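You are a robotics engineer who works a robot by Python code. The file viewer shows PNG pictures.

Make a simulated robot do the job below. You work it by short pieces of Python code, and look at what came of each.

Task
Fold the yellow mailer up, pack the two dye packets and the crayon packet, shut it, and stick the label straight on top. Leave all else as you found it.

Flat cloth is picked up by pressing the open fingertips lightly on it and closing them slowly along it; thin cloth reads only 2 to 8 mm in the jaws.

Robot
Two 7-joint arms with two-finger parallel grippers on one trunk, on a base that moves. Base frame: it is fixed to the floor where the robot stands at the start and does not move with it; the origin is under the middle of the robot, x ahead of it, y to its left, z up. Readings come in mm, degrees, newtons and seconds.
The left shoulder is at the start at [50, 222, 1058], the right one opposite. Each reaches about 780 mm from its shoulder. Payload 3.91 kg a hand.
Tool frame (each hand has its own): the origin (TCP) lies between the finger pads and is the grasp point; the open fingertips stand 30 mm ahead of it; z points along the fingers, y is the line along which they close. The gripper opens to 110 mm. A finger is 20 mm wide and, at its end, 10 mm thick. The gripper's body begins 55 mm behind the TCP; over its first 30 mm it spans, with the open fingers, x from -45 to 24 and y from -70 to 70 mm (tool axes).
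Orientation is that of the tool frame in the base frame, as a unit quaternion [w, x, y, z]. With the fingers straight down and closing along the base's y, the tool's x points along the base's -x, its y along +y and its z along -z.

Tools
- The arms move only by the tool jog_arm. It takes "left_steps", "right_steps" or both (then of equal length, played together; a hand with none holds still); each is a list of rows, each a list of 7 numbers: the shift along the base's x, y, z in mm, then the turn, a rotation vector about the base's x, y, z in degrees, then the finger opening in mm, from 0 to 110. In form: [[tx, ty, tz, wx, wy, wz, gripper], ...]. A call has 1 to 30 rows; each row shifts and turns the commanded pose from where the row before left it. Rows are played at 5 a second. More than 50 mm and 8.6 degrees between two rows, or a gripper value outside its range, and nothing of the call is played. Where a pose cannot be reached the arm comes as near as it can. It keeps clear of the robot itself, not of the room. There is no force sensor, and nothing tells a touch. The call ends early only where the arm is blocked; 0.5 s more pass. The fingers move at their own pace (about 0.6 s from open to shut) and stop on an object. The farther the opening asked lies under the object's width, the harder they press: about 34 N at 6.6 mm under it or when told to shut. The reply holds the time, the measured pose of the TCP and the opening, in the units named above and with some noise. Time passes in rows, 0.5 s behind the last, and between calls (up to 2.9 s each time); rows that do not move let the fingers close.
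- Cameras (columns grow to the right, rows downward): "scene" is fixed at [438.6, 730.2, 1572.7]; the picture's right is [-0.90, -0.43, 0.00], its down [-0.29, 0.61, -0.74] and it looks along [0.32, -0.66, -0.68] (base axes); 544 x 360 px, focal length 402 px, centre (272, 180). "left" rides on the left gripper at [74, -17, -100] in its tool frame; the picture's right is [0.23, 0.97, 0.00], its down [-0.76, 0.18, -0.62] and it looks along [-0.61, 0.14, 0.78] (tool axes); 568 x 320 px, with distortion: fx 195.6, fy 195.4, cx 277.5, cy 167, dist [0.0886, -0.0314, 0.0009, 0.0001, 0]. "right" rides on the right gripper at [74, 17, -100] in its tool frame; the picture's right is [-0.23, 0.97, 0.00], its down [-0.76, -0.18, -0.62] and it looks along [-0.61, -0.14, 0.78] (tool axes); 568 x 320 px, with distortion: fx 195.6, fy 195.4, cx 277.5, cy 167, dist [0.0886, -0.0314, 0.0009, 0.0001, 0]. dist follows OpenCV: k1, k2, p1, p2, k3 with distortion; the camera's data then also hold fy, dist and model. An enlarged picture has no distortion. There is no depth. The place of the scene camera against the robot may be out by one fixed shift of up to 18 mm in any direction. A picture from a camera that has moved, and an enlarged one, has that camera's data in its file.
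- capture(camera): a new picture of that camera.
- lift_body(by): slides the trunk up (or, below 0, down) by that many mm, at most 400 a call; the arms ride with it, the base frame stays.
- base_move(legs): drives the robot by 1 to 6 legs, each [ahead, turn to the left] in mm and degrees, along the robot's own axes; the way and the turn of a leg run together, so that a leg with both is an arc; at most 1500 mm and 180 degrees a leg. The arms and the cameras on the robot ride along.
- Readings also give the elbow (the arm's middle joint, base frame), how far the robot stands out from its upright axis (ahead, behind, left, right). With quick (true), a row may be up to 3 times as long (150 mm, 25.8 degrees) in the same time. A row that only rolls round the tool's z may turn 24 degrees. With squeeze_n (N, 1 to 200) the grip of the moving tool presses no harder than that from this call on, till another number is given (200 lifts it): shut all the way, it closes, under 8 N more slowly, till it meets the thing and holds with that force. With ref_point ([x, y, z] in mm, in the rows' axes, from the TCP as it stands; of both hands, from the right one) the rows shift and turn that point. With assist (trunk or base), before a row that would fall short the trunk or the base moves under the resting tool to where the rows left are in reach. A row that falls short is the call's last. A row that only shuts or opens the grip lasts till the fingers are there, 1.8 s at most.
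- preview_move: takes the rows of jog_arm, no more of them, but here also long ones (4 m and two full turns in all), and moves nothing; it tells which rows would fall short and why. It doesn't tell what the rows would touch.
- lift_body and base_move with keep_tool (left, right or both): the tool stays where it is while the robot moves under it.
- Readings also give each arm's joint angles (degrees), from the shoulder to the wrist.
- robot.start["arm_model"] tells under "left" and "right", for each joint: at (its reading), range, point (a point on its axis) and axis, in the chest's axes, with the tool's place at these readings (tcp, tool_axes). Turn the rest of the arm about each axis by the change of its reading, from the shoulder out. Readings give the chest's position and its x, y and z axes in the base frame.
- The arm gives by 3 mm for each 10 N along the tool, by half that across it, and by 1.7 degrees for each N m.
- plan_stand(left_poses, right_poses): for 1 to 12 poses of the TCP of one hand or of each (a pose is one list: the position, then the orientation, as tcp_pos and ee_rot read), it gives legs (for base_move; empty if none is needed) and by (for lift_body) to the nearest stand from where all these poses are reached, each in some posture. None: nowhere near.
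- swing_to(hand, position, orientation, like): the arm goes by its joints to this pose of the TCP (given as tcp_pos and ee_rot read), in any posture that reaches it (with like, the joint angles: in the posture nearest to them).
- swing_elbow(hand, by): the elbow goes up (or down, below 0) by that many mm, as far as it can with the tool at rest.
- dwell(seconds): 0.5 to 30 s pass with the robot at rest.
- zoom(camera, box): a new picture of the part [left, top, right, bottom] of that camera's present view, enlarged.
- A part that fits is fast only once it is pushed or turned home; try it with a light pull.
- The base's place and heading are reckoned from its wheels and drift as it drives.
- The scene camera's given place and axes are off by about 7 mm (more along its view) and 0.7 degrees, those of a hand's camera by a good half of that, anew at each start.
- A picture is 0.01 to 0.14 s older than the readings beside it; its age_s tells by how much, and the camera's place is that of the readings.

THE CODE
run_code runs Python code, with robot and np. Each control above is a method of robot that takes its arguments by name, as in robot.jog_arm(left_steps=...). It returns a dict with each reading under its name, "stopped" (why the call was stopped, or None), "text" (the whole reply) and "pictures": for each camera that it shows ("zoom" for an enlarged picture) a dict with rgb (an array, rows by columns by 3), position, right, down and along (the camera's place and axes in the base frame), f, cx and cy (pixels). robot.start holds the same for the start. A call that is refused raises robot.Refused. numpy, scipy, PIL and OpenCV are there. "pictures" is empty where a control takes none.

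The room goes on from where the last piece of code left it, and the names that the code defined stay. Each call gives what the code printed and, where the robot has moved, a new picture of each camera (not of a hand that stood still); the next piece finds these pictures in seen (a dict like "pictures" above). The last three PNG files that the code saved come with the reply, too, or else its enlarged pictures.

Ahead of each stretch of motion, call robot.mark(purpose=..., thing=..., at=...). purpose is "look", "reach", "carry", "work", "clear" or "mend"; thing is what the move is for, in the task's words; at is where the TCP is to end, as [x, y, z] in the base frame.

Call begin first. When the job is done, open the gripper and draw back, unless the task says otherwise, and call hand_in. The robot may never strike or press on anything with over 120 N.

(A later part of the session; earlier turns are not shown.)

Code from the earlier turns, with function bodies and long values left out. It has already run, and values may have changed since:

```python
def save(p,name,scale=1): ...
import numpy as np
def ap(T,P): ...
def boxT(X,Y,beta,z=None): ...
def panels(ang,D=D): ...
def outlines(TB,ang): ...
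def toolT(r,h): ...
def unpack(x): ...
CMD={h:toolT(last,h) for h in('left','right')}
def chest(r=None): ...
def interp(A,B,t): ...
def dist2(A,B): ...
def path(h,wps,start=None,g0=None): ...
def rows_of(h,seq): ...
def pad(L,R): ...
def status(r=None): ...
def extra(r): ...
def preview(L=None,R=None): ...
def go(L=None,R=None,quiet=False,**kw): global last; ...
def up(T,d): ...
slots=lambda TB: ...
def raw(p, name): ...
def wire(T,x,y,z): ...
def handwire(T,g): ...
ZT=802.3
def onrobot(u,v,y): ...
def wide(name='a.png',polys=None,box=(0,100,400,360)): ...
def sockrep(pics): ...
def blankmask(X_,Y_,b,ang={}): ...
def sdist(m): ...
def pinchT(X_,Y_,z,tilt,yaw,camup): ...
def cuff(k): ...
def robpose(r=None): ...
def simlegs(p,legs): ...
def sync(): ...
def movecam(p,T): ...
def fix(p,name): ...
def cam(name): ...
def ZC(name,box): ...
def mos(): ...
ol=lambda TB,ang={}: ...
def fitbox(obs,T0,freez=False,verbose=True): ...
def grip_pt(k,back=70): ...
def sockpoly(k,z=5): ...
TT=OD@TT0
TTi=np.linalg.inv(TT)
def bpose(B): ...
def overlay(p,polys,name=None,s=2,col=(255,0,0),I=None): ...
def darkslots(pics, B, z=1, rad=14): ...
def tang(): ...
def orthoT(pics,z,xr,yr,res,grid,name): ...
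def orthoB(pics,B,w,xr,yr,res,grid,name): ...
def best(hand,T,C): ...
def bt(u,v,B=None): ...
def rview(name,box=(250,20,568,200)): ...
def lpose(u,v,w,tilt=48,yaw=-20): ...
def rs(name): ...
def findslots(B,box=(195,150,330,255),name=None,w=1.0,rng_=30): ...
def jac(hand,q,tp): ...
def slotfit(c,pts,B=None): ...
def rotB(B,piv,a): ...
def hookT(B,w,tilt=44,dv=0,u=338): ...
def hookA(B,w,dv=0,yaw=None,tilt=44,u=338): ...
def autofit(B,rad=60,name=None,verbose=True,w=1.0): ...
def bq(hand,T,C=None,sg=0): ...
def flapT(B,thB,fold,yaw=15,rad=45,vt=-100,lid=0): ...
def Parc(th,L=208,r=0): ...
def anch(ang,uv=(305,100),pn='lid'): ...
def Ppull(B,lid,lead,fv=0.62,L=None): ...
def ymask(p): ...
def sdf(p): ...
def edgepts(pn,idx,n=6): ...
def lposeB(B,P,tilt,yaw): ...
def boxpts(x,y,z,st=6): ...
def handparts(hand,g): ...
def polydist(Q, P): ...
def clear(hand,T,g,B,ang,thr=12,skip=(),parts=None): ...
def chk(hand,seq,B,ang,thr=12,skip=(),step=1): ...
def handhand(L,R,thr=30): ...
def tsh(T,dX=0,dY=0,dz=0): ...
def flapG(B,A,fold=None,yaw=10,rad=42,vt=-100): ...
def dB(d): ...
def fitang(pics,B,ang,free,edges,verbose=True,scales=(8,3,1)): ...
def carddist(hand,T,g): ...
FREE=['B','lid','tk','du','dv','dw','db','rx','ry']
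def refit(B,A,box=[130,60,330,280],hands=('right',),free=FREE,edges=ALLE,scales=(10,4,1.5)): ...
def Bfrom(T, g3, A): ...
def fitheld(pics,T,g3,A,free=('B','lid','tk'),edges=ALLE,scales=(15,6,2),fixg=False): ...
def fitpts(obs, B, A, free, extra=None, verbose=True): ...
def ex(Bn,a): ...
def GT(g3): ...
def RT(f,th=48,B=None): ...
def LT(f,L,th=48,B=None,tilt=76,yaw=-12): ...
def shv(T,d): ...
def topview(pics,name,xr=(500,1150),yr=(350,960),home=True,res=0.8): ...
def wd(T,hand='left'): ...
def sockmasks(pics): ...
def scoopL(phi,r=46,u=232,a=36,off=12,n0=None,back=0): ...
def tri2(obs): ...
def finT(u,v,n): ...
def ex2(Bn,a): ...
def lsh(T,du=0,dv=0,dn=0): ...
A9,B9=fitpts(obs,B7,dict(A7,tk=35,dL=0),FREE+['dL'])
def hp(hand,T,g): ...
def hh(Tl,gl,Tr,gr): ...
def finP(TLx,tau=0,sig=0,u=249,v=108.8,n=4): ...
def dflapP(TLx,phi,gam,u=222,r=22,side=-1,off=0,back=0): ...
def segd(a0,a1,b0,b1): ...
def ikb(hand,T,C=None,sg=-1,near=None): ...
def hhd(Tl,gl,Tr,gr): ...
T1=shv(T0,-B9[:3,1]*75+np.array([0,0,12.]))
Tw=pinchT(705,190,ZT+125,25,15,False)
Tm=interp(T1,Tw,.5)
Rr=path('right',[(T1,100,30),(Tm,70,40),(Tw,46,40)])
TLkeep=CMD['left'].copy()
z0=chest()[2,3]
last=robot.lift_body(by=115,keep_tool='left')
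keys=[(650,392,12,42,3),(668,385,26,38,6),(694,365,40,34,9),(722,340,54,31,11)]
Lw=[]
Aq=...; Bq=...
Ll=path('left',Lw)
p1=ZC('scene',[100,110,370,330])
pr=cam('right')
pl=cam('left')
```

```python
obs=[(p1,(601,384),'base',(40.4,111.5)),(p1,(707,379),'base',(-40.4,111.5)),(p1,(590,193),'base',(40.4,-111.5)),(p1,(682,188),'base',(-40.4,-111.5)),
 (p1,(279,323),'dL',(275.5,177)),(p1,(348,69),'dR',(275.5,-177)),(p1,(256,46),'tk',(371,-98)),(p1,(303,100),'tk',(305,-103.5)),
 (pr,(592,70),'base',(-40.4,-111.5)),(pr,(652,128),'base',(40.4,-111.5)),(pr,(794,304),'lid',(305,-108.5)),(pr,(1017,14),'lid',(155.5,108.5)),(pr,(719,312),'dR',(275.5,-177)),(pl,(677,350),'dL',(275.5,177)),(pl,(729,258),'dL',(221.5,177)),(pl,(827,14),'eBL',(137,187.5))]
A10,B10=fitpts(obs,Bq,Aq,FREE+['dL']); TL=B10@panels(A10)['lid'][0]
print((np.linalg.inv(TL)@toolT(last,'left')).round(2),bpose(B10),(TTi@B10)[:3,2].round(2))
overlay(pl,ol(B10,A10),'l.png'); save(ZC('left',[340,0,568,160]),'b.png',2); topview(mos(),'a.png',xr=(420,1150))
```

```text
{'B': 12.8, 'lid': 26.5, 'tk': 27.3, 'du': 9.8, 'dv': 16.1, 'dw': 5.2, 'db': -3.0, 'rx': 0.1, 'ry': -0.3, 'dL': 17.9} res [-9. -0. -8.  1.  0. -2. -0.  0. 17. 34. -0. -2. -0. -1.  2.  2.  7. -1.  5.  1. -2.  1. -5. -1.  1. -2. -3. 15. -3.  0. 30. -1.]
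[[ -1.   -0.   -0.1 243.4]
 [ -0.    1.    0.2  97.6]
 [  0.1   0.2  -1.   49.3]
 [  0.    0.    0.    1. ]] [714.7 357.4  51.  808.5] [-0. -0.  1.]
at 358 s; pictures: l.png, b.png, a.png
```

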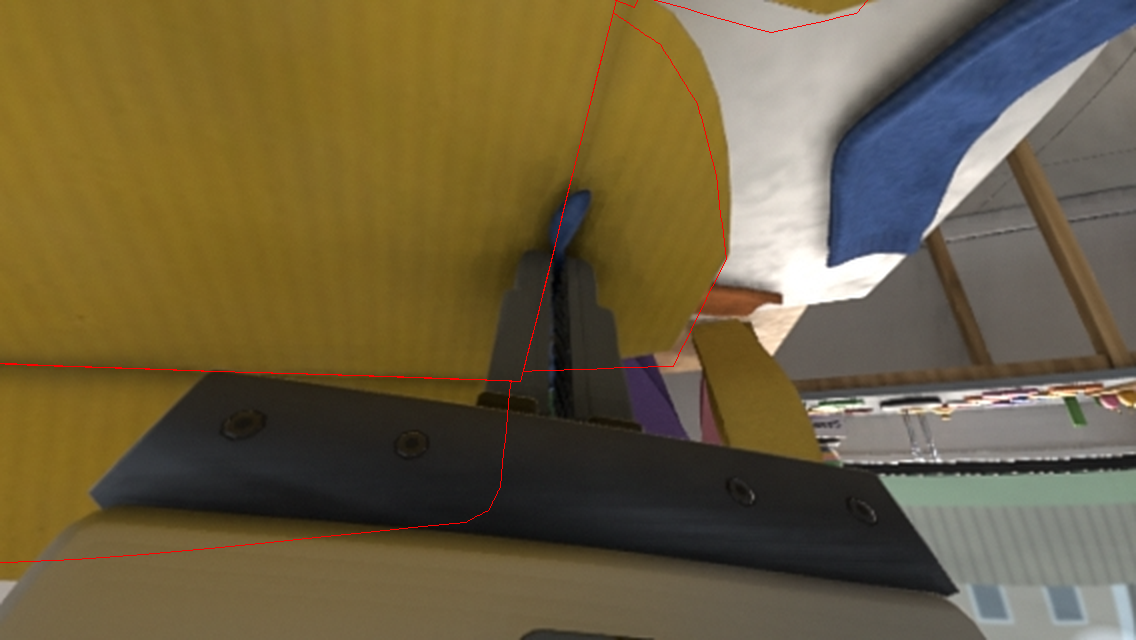

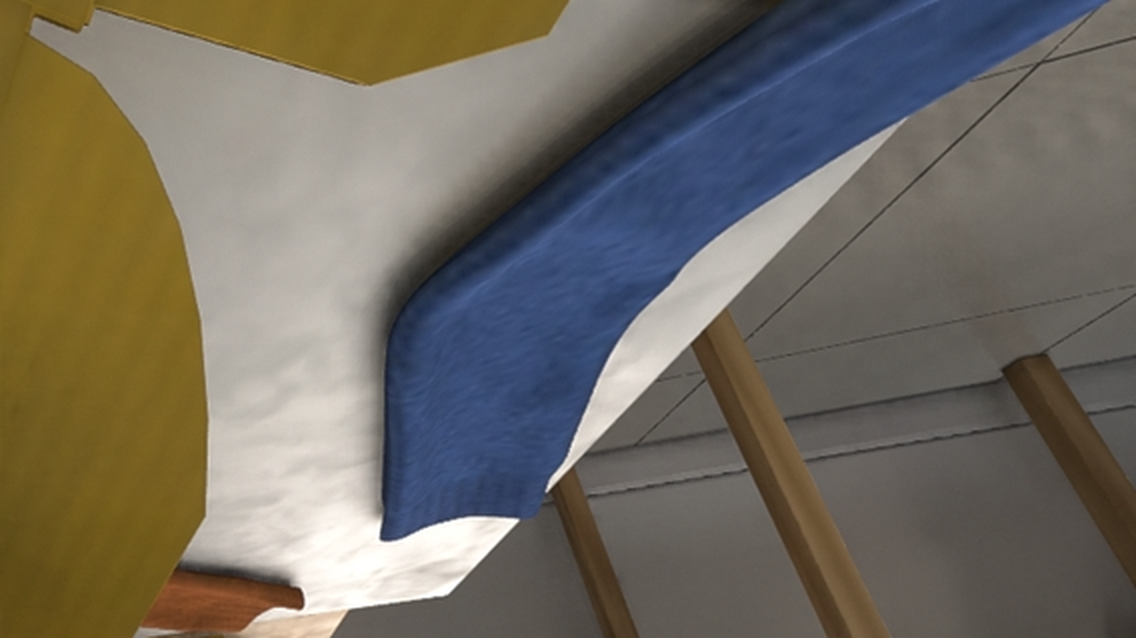

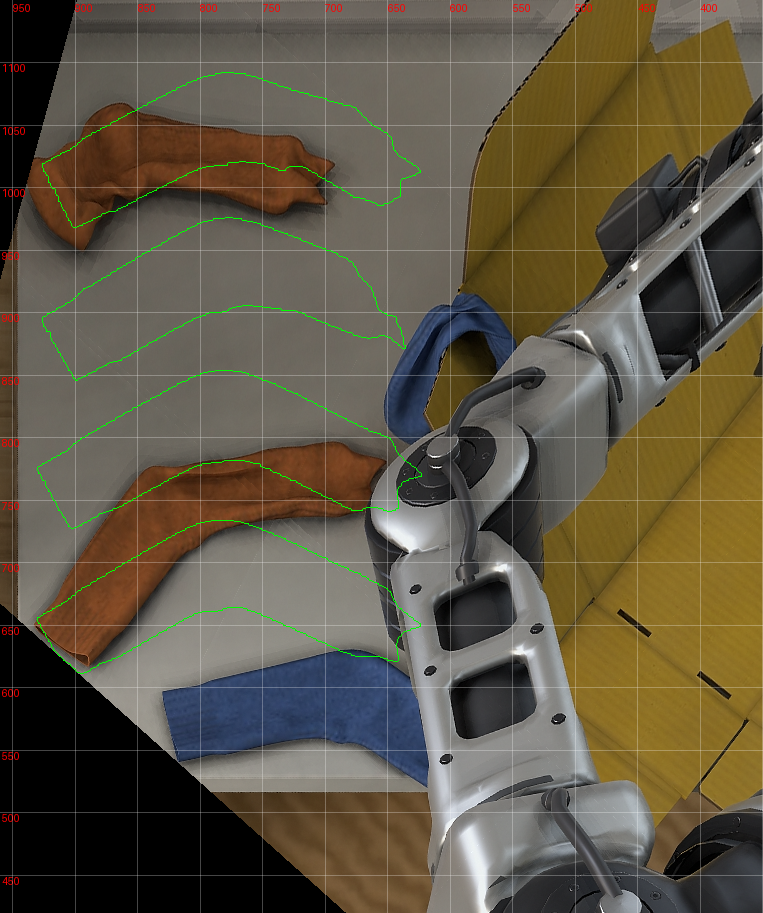

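```python
pz=ZC('left',[340,0,568,160]); p1=ZC('scene',[100,110,370,330]); pl=cam('left'); pr=cam('right')
obs=[(p1,(601,384),'base',(40.4,111.5)),(p1,(707,379),'base',(-40.4,111.5)),(p1,(590,193),'base',(40.4,-111.5)),(p1,(682,188),'base',(-40.4,-111.5)),
 (p1,(293,368),'dL',(275.5,177)),(p1,(348,69),'dR',(275.5,-177)),(p1,(256,46),'tk',(371,-98)),(p1,(303,100),'tk',(305,-103.5)),
 (pr,(592,70),'base',(-40.4,-111.5)),(pr,(652,128),'base',(40.4,-111.5)),(pr,(794,304),'lid',(305,-108.5)),(pr,(719,312),'dR',(275.5,-177)),(pl,(677,350),'dL',(275.5,177)),(pl,(729,258),'dL',(221.5,177)),(pl,(827,14),'eBL',(137,187.5))]
A10,B10=fitpts(obs,Bq,dict(Aq,dL=-15),FREE+['dL']); TL=B10@panels(A10)['lid'][0]
print((np.linalg.inv(TL)@toolT(last,'left')).round(2),bpose(B10),(TTi@B10)[:3,2].round(2))
overlay(pl,ol(B10,A10),'l.png'); overlay(p1,ol(B10,A10),'a.png'); overlay(pr,ol(B10,A10),'r.png')
```

```text
{'B': 10.8, 'lid': 29.1, 'tk': 26.4, 'du': 9.9, 'dv': 17.2, 'dw': 6.3, 'db': -3.0, 'rx': -0.1, 'ry': -0.4, 'dL': 13.3} res [-9.  0. -8.  2.  0. -3. -0. -0.  0. -2.  0. -2. -0. -0.  2.  3.  8. -1.  6.  2. -1.  0.  2. -2. -2.  7. -4. -7. 31. -2.]
[[ -1.   -0.   -0.2 244.8]
 [ -0.    1.    0.2  96. ]
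 [  0.1   0.2  -1.   49.6]
 [  0.    0.    0.    1. ]] [713.9 358.1  51.  809.6] [-0. -0.  1.]
at 358 s; pictures: l.png, a.png, r.png
```

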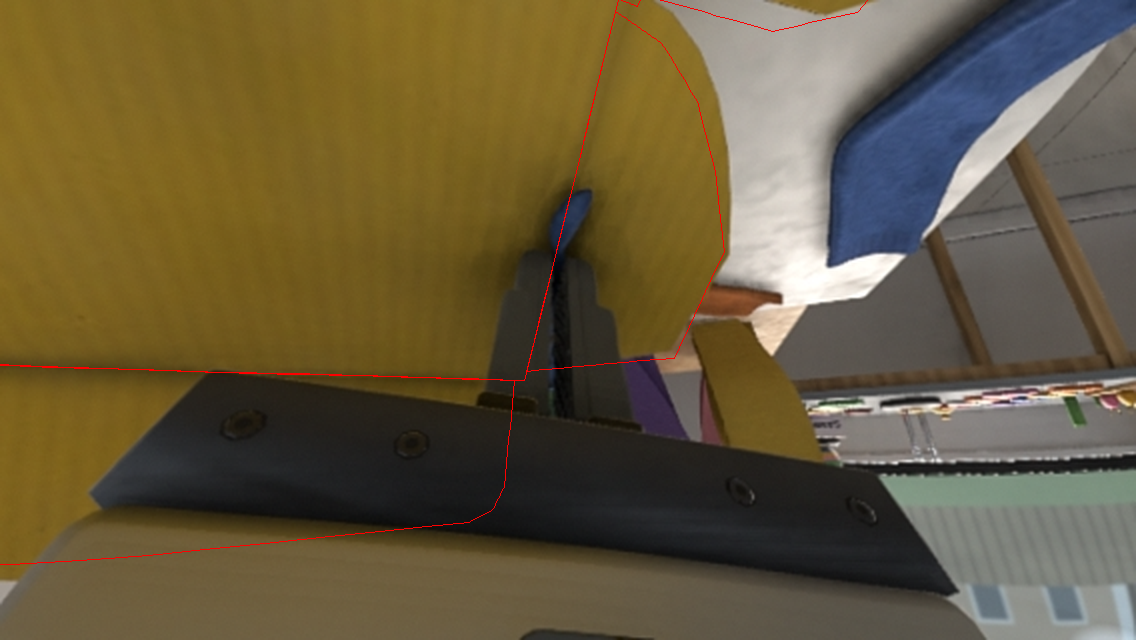

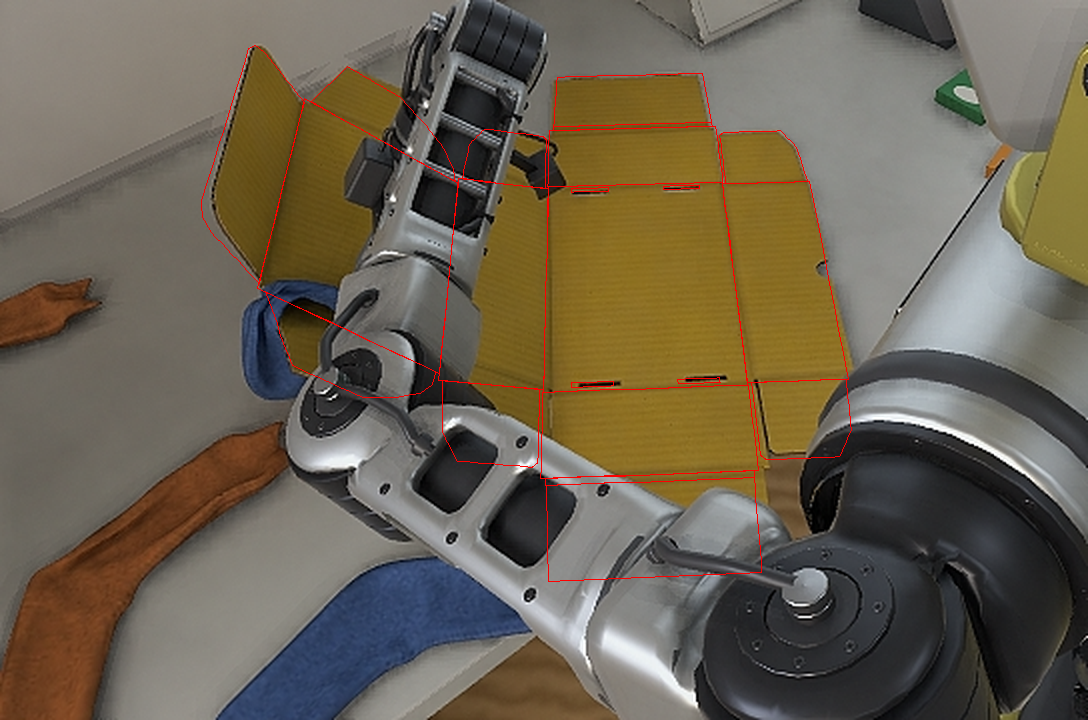

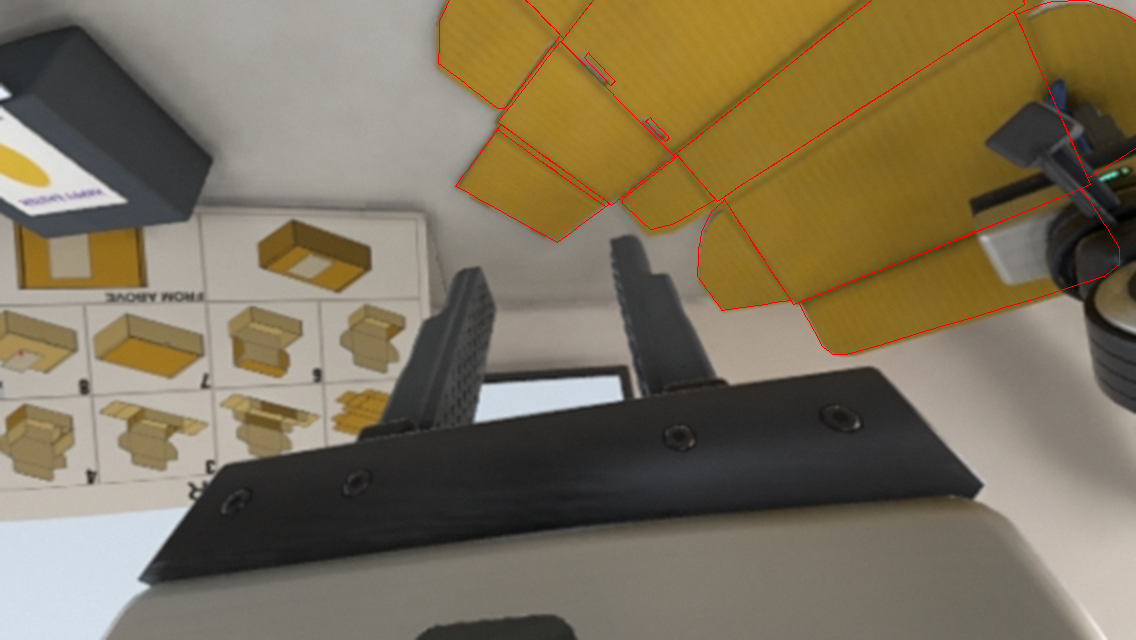

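```python
obs[-1]=(pl,(827,14),'eBL',(149,163.5)); obs+= [(pz,(370,85),'eBL',(149,163.5)),(pz,(550,35),'eBL',(137,187.5)),(pz,(33,22),'dL',(158.5,108.5)),(pz,(206,516),'dL',(221.5,177))]
A10,B10=fitpts(obs,Bq,dict(Aq,dL=-5),FREE+['dL']); TL=B10@panels(A10)['lid'][0]
print((np.linalg.inv(TL)@toolT(last,'left')).round(2),bpose(B10),(TTi@B10)[:3,2].round(2))
overlay(pl,ol(B10,A10),'l.png'); overlay(p1,ol(B10,A10),'a.png')
```

```text
{'B': 30.6, 'lid': 1.4, 'tk': 35.3, 'du': 5.6, 'dv': 10.4, 'dw': -0.7, 'db': -1.3, 'rx': 1.3, 'ry': -0.2, 'dL': 1.2} res [ 1. -2.  0. -3.  1.  1. -0.  2. -0. -1. -1. -3. -0. -1.  1.  3. -2. -0. -2. -1. -3.  0.  1. -1. -6.  3.  1. -3.  2. -1.  4. -4. -7.  1. -0. 16.  1.
 -1.]
[[ -1.   -0.   -0.  240. ]
 [ -0.    1.    0.2 100.4]
 [  0.    0.2  -1.   36. ]
 [  0.    0.    0.    1. ]] [716.9 350.6  52.7 802.6] [ 0. -0.  1.]
at 358 s; pictures: l.png, a.png
```

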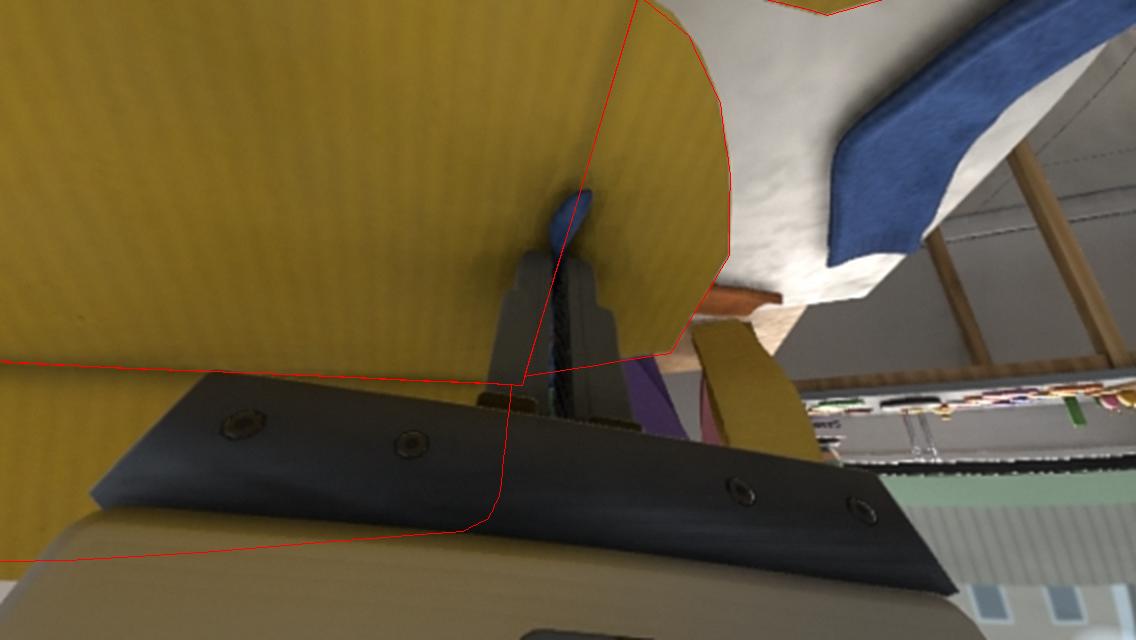

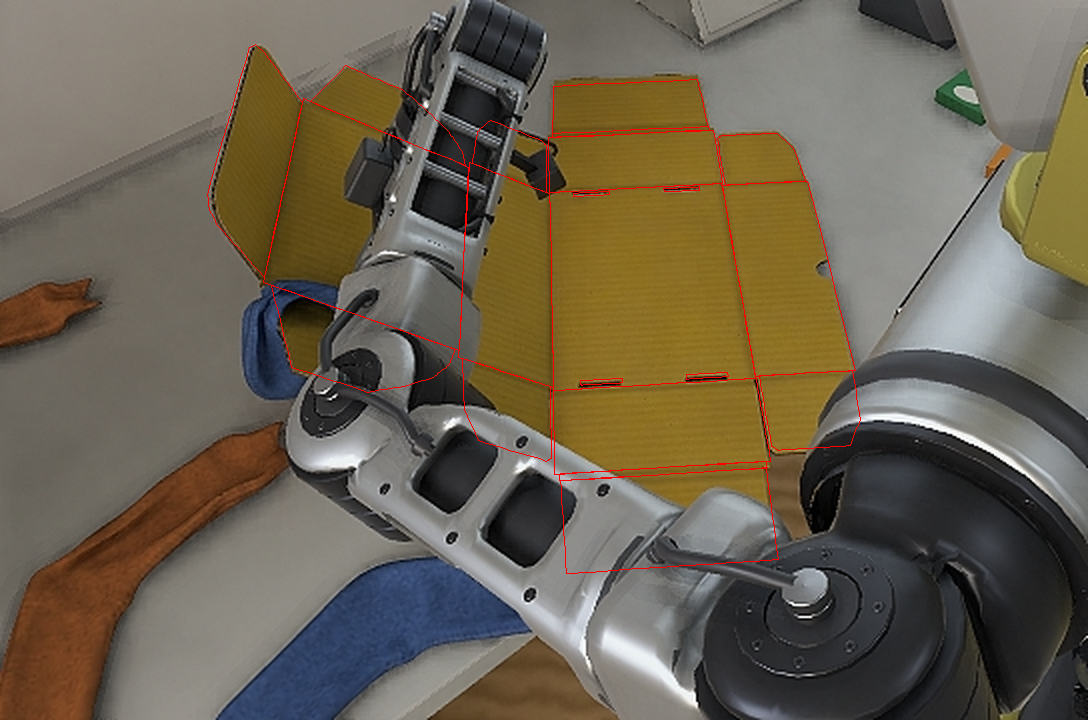

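```python
PH,GA,UU=32,24,207
Tg=dflapP(TL,PH,GA,u=UU,r=20,off=12); Tp=dflapP(TL,PH,GA,u=UU,r=20,off=14,back=55)
Tm=interp(CMD['right'],Tp,.55); Tm[:3,3]=ap(TT,(690,360,ZT+150))
Tn=interp(CMD['right'],Tp,.9); Tn[:3,3]=ap(TT,(660,480,ZT+130))
Rr=path('right',[(Tm,52,40),(Tn,52,35),(Tp,52,25)]); R2=path('right',[(Tg,52,14)],start=Tp)
chk('right',Rr+R2,B10,A10,12); handhand(None,Rr+R2); print(hhd(CMD['left'],4,Tg,52),hhd(CMD['left'],4,dflapP(TL,PH,GA,u=UU,r=20),3))
el,wl=np.array(last['left_elbow']),ap(CMD['left'],(0,0,-190))
print([round(min(segd(q,q,el,wl) for q in hp('right',T,52)[::40])) for T,g in Rr+R2])
print([round(wd(T,'right')) for T,g in Rr]); preview(None,Rr+R2)
```

```text
right 14 [('cam', 'iL', 11)]
right 15 [('cam', 'iL', 9)]
right 16 [('f+', 'dL', 8), ('cam', 'iL', 7)]
right 17 [('f+', 'dL', 8), ('cam', 'iL', 4), ('cam', 'table', 10)]
right 18 [('f+', 'dL', 8), ('cam', 'oL', 10), ('cam', 'sL', 6), ('cam', 'iL', 2), ('cam', 'table', 7)]
hand-hand min 4 at row 9
[(16, 'f+', 'f-'), (20, 'body', 'body'), (24, 'f-', 'f-')] [(16, 'body', 'body'), (17, 'f+', 'f-'), (20, 'f+', 'f+')]
[195, 165, 140, 126, 119, 119, 116, 114, 105, 95, 89, 85, 82, 82, 84, 85, 87, 90, 94]
[244, 221, 207, 203, 210, 228, 244, 265, 290, 317, 337, 358, 379, 400, 421]
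preview 19 rows: right hand would fall short: row 3, 4, 5, 6, 7, 8, 9, 10 (row 3: joint 4 at its end (1 is at the shoulder); short by 24.0 mm and 4.0 degrees; another posture of the arm reaches the last pose; with assist the robot looks for a place from which the rows are in reach)
at 358 s; pictures: scene
```

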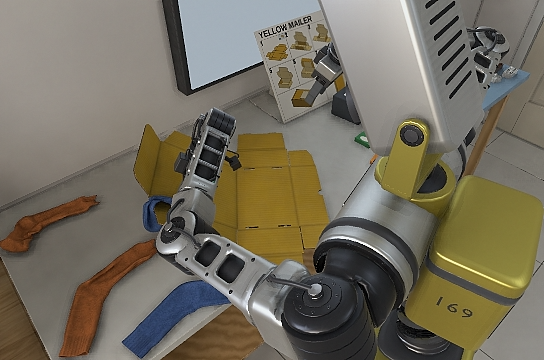

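```python
PH,GA,UU=38,18,208
Tg=dflapP(TL,PH,GA,u=UU,r=20,off=15); Tp=dflapP(TL,PH,GA,u=UU,r=20,off=17,back=55)
def wp(f,P): T=interp(CMD['right'],Tp,f); T[:3,3]=ap(TT,P); return T
Rr=path('right',[(wp(.15,(715,235,ZT+130)),56,45),(wp(.55,(680,350,ZT+95)),58,35),(wp(.9,(635,480,ZT+115)),58,35),(Tp,58,25)]); R2=path('right',[(Tg,58,14)],start=Tp)
chk('right',Rr+R2,B10,A10,14); handhand(None,Rr); print(hhd(CMD['left'],4,Tg,58),hhd(CMD['left'],4,dflapP(TL,PH,GA,u=UU,r=20),3))
print([round(min(segd(q,q,el,wl) for q in hp('right',T,52)[::40])) for T,g in Rr+R2])
print([round(wd(T,'right')) for T,g in Rr]); preview(None,Rr+R2)
```

```text
right 18 [('f+', 'dL', 5)]
right 19 [('f+', 'dL', 7)]
right 20 [('f+', 'dL', 7)]
hand-hand min 26 at row 11
[(8, 'body', 'body'), (14, 'f+', 'f-'), (20, 'f-', 'f-')] [(2, 'body', 'body'), (15, 'f+', 'f-'), (16, 'hous', 'body')]
[208, 192, 183, 182, 168, 163, 163, 163, 152, 140, 125, 109, 97, 87, 77, 70, 66, 69, 75, 81, 82]
[259, 250, 248, 252, 237, 230, 232, 242, 251, 266, 285, 308, 328, 347, 367, 387, 407]
preview 21 rows: every row is in reach
at 358 s; pictures: scene
```

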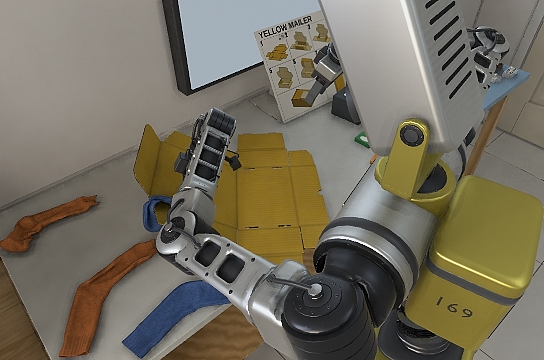

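```python
PH,GA,UU=35,21,207
Tg=dflapP(TL,PH,GA,u=UU,r=20,off=14); Tp=dflapP(TL,PH,GA,u=UU,r=20,off=16,back=55)
Rr=path('right',[(wp(.15,(722,235,ZT+128)),56,45),(wp(.55,(685,352,ZT+90)),58,35),(wp(.9,(635,480,ZT+112)),58,35),(Tp,58,25)])
chk('right',Rr,B10,A10,12); handhand(None,Rr); preview(None,Rr)
robot.mark(purpose='mend',thing='pinch the left dust flap to hold and fold it',at=Tg[:3,3].tolist())
r=go(None,Rr)
pr=cam('right'); pl=cam('left'); overlay(pr,ol(B10,A10),'r.png'); overlay(pl,ol(B10,A10),'l.png'); print(ap(TTi,last['left_elbow']),ap(TTi,last['right_elbow']))
```

```text
hand-hand min 27 at row 11
preview 17 rows: every row is in reach
>> right joints allow a turn about the tool's z of: [30.0, -170.0]
left tcp [918.2 239.5 921.5] err [-1.2  0.6  1.5] rot err [ 0.2 -0.4 -0.4] grip 4.2 q [67.6, -8.0, -71.3, 63.1, 30.2, -114.7, 97.8]
right tcp [816.8 294.8 896.7] err [-0.2  0.4  1.7] rot err [-0.   0.1 -0.1] grip 57.5 q [23.7, -3.0, -74.6, 98.3, -52.7, -99.6, 30.4]
t 361.9 chest [408.6, 302.0, 1155.0] stopped None
[ 528.1  676.1 1048.9] [484.3 299.1 889. ]
at 362 s; pictures: scene, right, r.png, l.png
```

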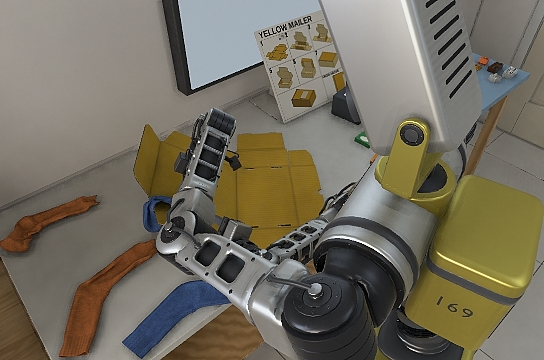

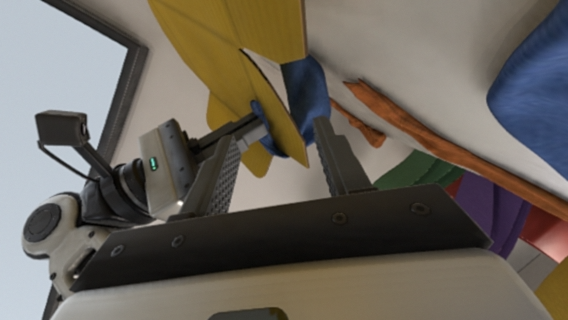

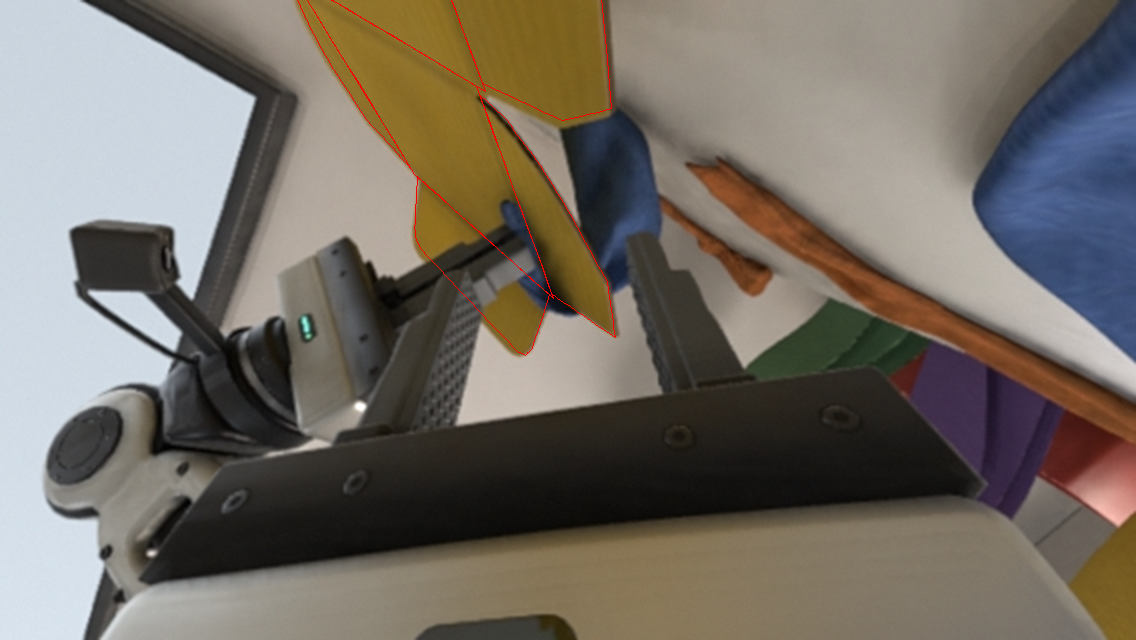

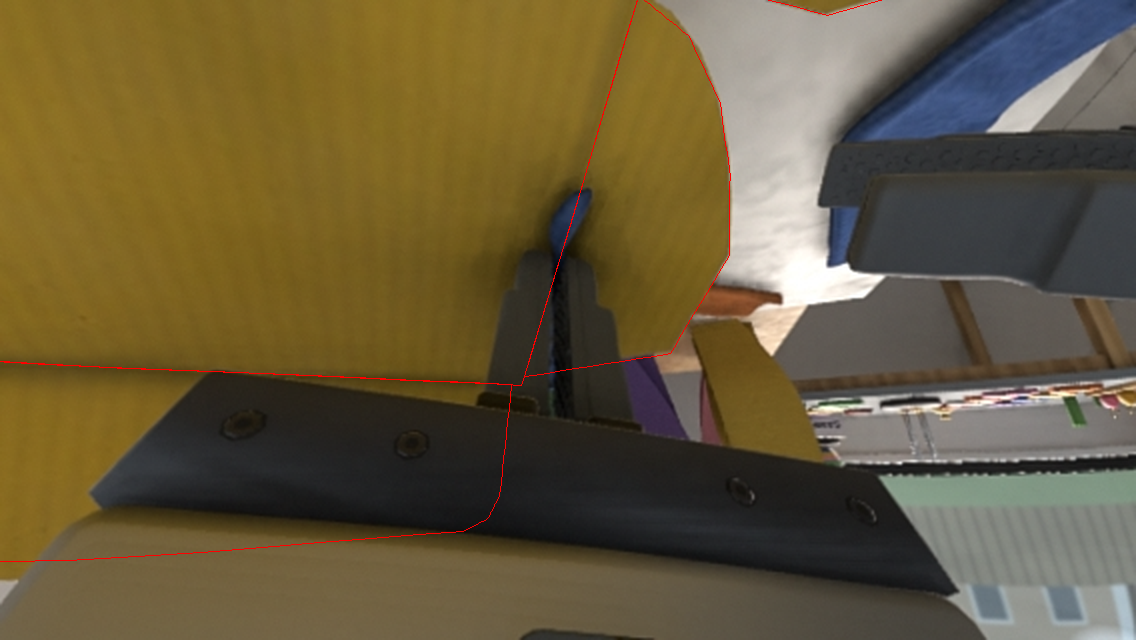

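```python
Tf=dflapP(TL,PH,GA,u=UU,r=20)
Rr=path('right',[(Tg,58,14),(Tf,0,3)])+[(Tf,0)]*2
r=go(None,Rr)
pr=cam('right'); pl=cam('left'); A11=dict(A10,dL=35); overlay(pr,ol(B10,A11),'r.png'); overlay(pl,ol(B10,A11),'l.png')
```

```text
>> right joints allow a turn about the tool's z of: [60.0, -280.0]
left tcp [918.1 239.7 921.4] err [-1.3  0.8  1.4] rot err [ 0.3 -0.2 -0. ] grip 3.8 q [67.6, -8.0, -71.3, 63.1, 30.2, -114.8, 97.9]
right tcp [864.6 264.  890.4] err [-0.2  0.9 -0. ] rot err [-0.4 -0.5 -0.1] grip 6.7 q [26.8, 0.4, -69.1, 95.1, -48.6, -92.3, 31.3]
t 367.8 chest [408.6, 302.1, 1155.0] stopped None
at 368 s; pictures: scene, right, r.png, l.png
```

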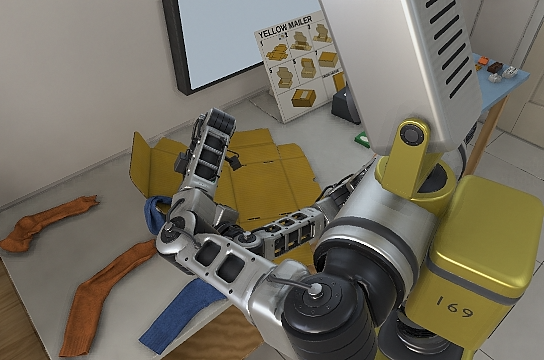

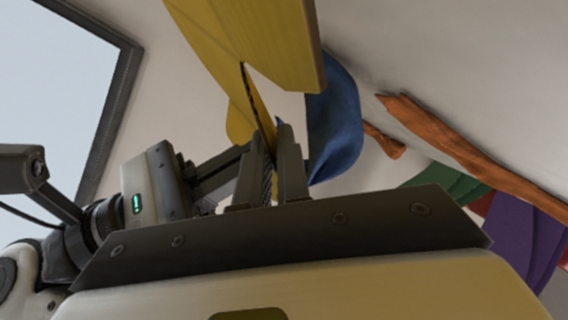

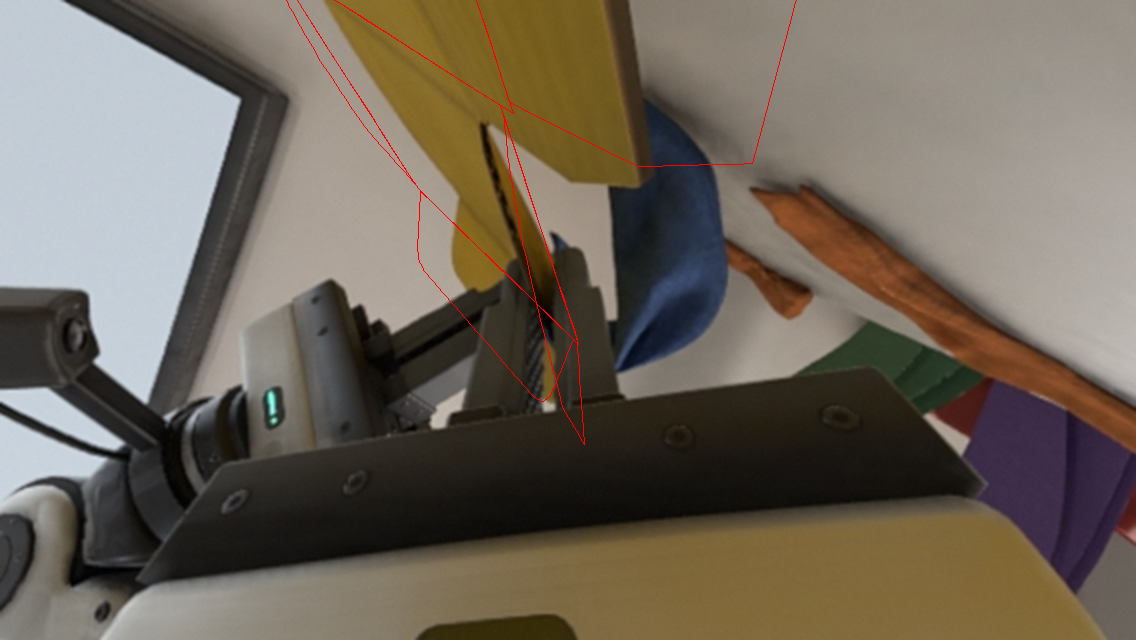

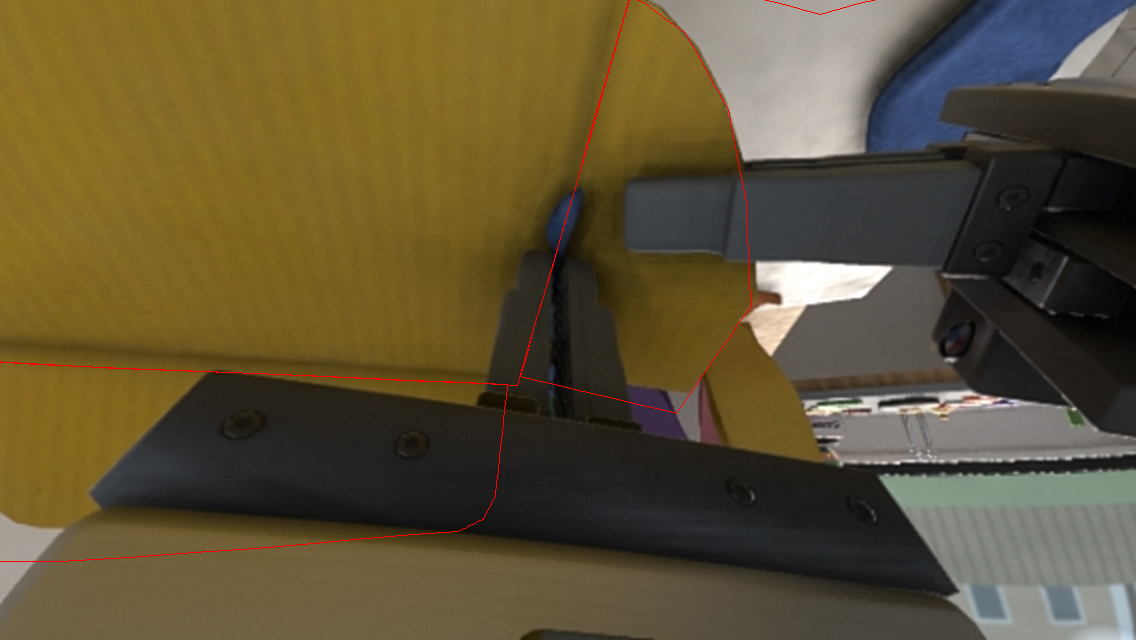

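```python
Tl=CMD['left'].copy()
save(ZC('left',[230,60,400,210]),'a.png',2)
robot.mark(purpose='mend',thing='slide the blue sock out along the dust-flap crease',at=lsh(Tl,90,10,0)[:3,3].tolist())
Ll=path('left',[(lsh(Tl,22,0,1),0,2.5)]); preview(Ll)
r=go(Ll+[Ll[-1]]*4)
save(ZC('left',[230,60,400,210]),'b.png',2); save(cam('right'),'r.png',2)
```

```text
preview 9 rows: every row is in reach
>> left joints allow a turn about the tool's z of: [280.0, -80.0]
left tcp [929.5 246.3 930.3] err [-5.6 -1.5 -2.3] rot err [-0.1  0.4  0.1] grip 3.8 q [69.2, -7.6, -70.0, 61.1, 30.9, -114.2, 95.6]
right tcp [868.4 263.7 893.8] err [3.6 0.6 3.4] rot err [-0.1 -0.5  0.1] grip 6.6 q [27.2, 0.3, -68.7, 95.1, -48.2, -91.9, 31.1]
t 371.4 chest [408.6, 302.0, 1155.0] stopped None
at 371 s; pictures: scene, right, left, a.png, b.png, r.png
```

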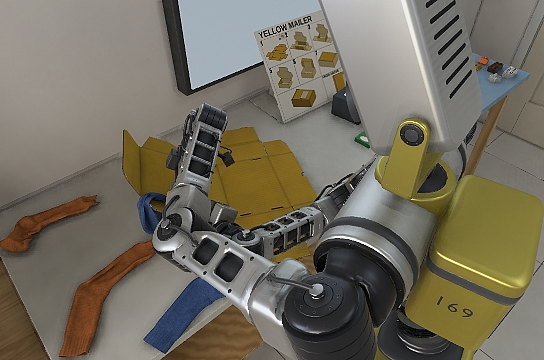

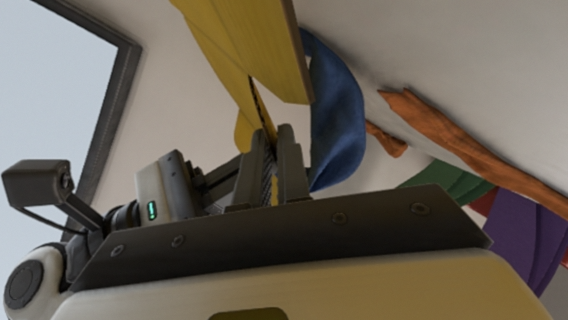

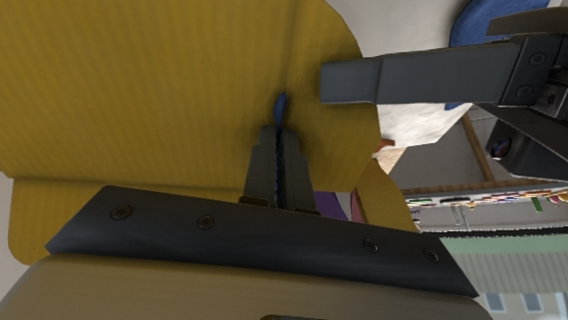

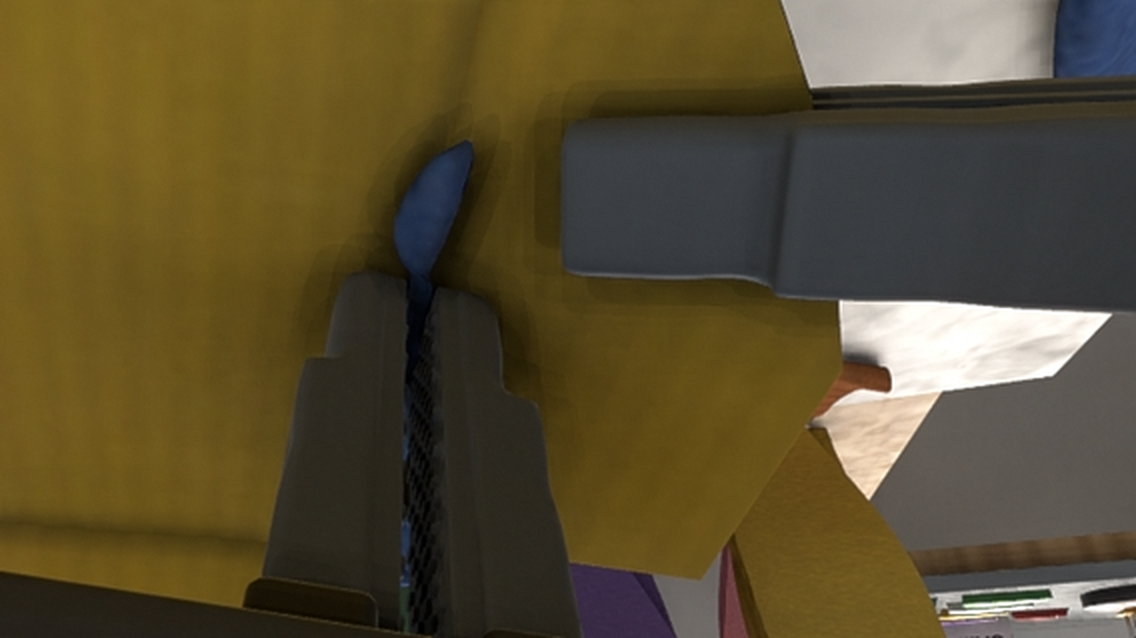

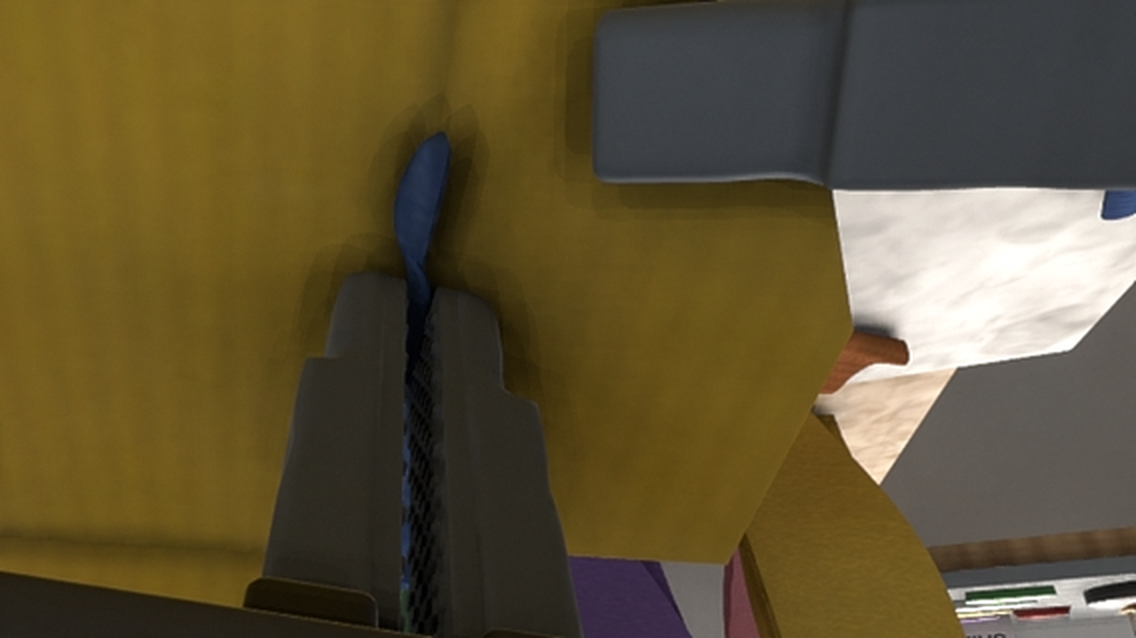

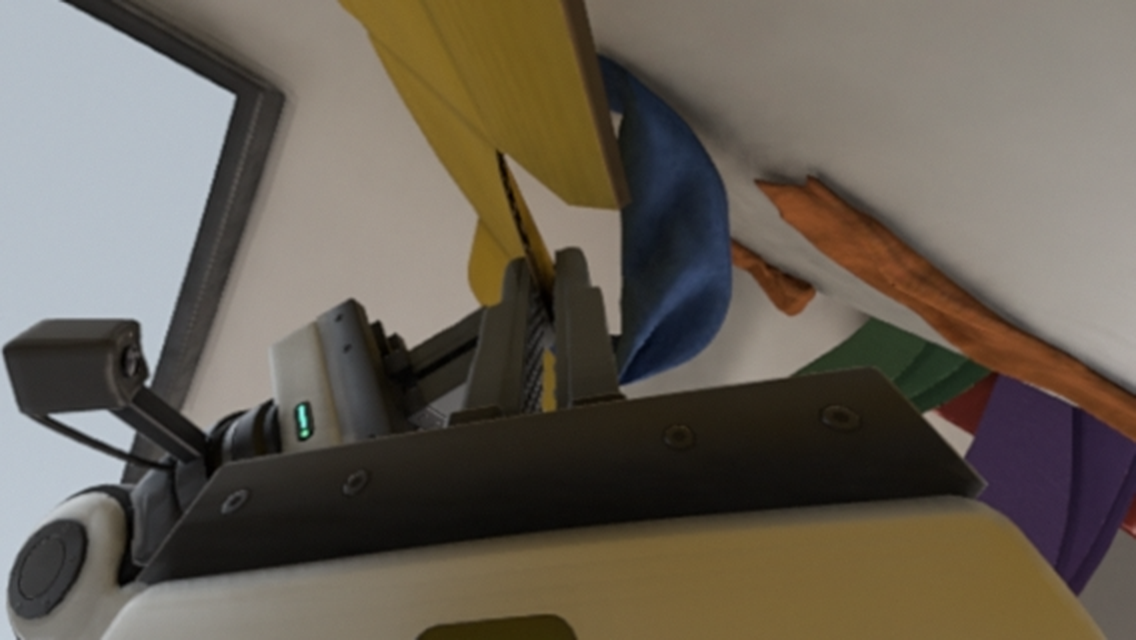

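```python
T1=lsh(Tl,12,0,0); T2=T1.copy(); T2[:3,3]+=-T1[:3,2]*80+TL[:3,0]*12
Te=pinchT(715,745,ZT+150,52,-42,False)
Tm=interp(T2,Te,.5); Tm[:3,3]=ap(TT,(745,660,ZT+235))
Ll=path('left',[(T1,0,6),(None,26,20),(None,30,20),(T2,34,25),(Tm,50,35),(Te,64,35)])
handhand(Ll,None); handhand(Ll[6:],None); chk('left',Ll[5:],B10,A11,12); preview(Ll)
```

```text
hand-hand min 15 at row 1
hand-hand min 46 at row 5
preview 22 rows: every row is in reach
at 371 s; pictures: scene
```

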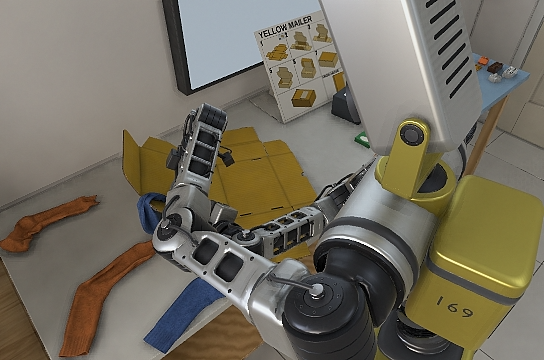

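```python
Ll=path('left',[(T1,0,6),(None,11,20),(None,12,20),(T2,30,25),(Tm,50,35),(Te,64,35)])
robot.mark(purpose='mend',thing='take the blue sock by its hanging heel',at=Te[:3,3].tolist())
r=go(Ll)
p1=ZC('scene',[100,110,370,330]); pr=cam('right'); pl=cam('left'); save(p1,'a.png',2); save(pr,'r.png',2); save(pl,'l.png',2)
```

```text
>> left joints allow a turn about the tool's z of: [140.0, -240.0]
left tcp [935.5 435.5 977.3] err [-1.6 -0.1 -0.4] rot err [-0.3 -0.1 -0. ] grip 63.7 q [75.3, 65.0, -83.3, 103.4, 108.2, -37.1, -33.1]
right tcp [865.1 263.6 891.1] err [0.3 0.5 0.7] rot err [-0.1 -0.  -0.1] grip 5.8 q [27.4, 0.7, -69.5, 95.4, -47.5, -92.7, 31.5]
t 376.4 chest [408.5, 302.0, 1155.4] stopped None
at 377 s; pictures: scene, right, left, a.png, r.png, l.png
```

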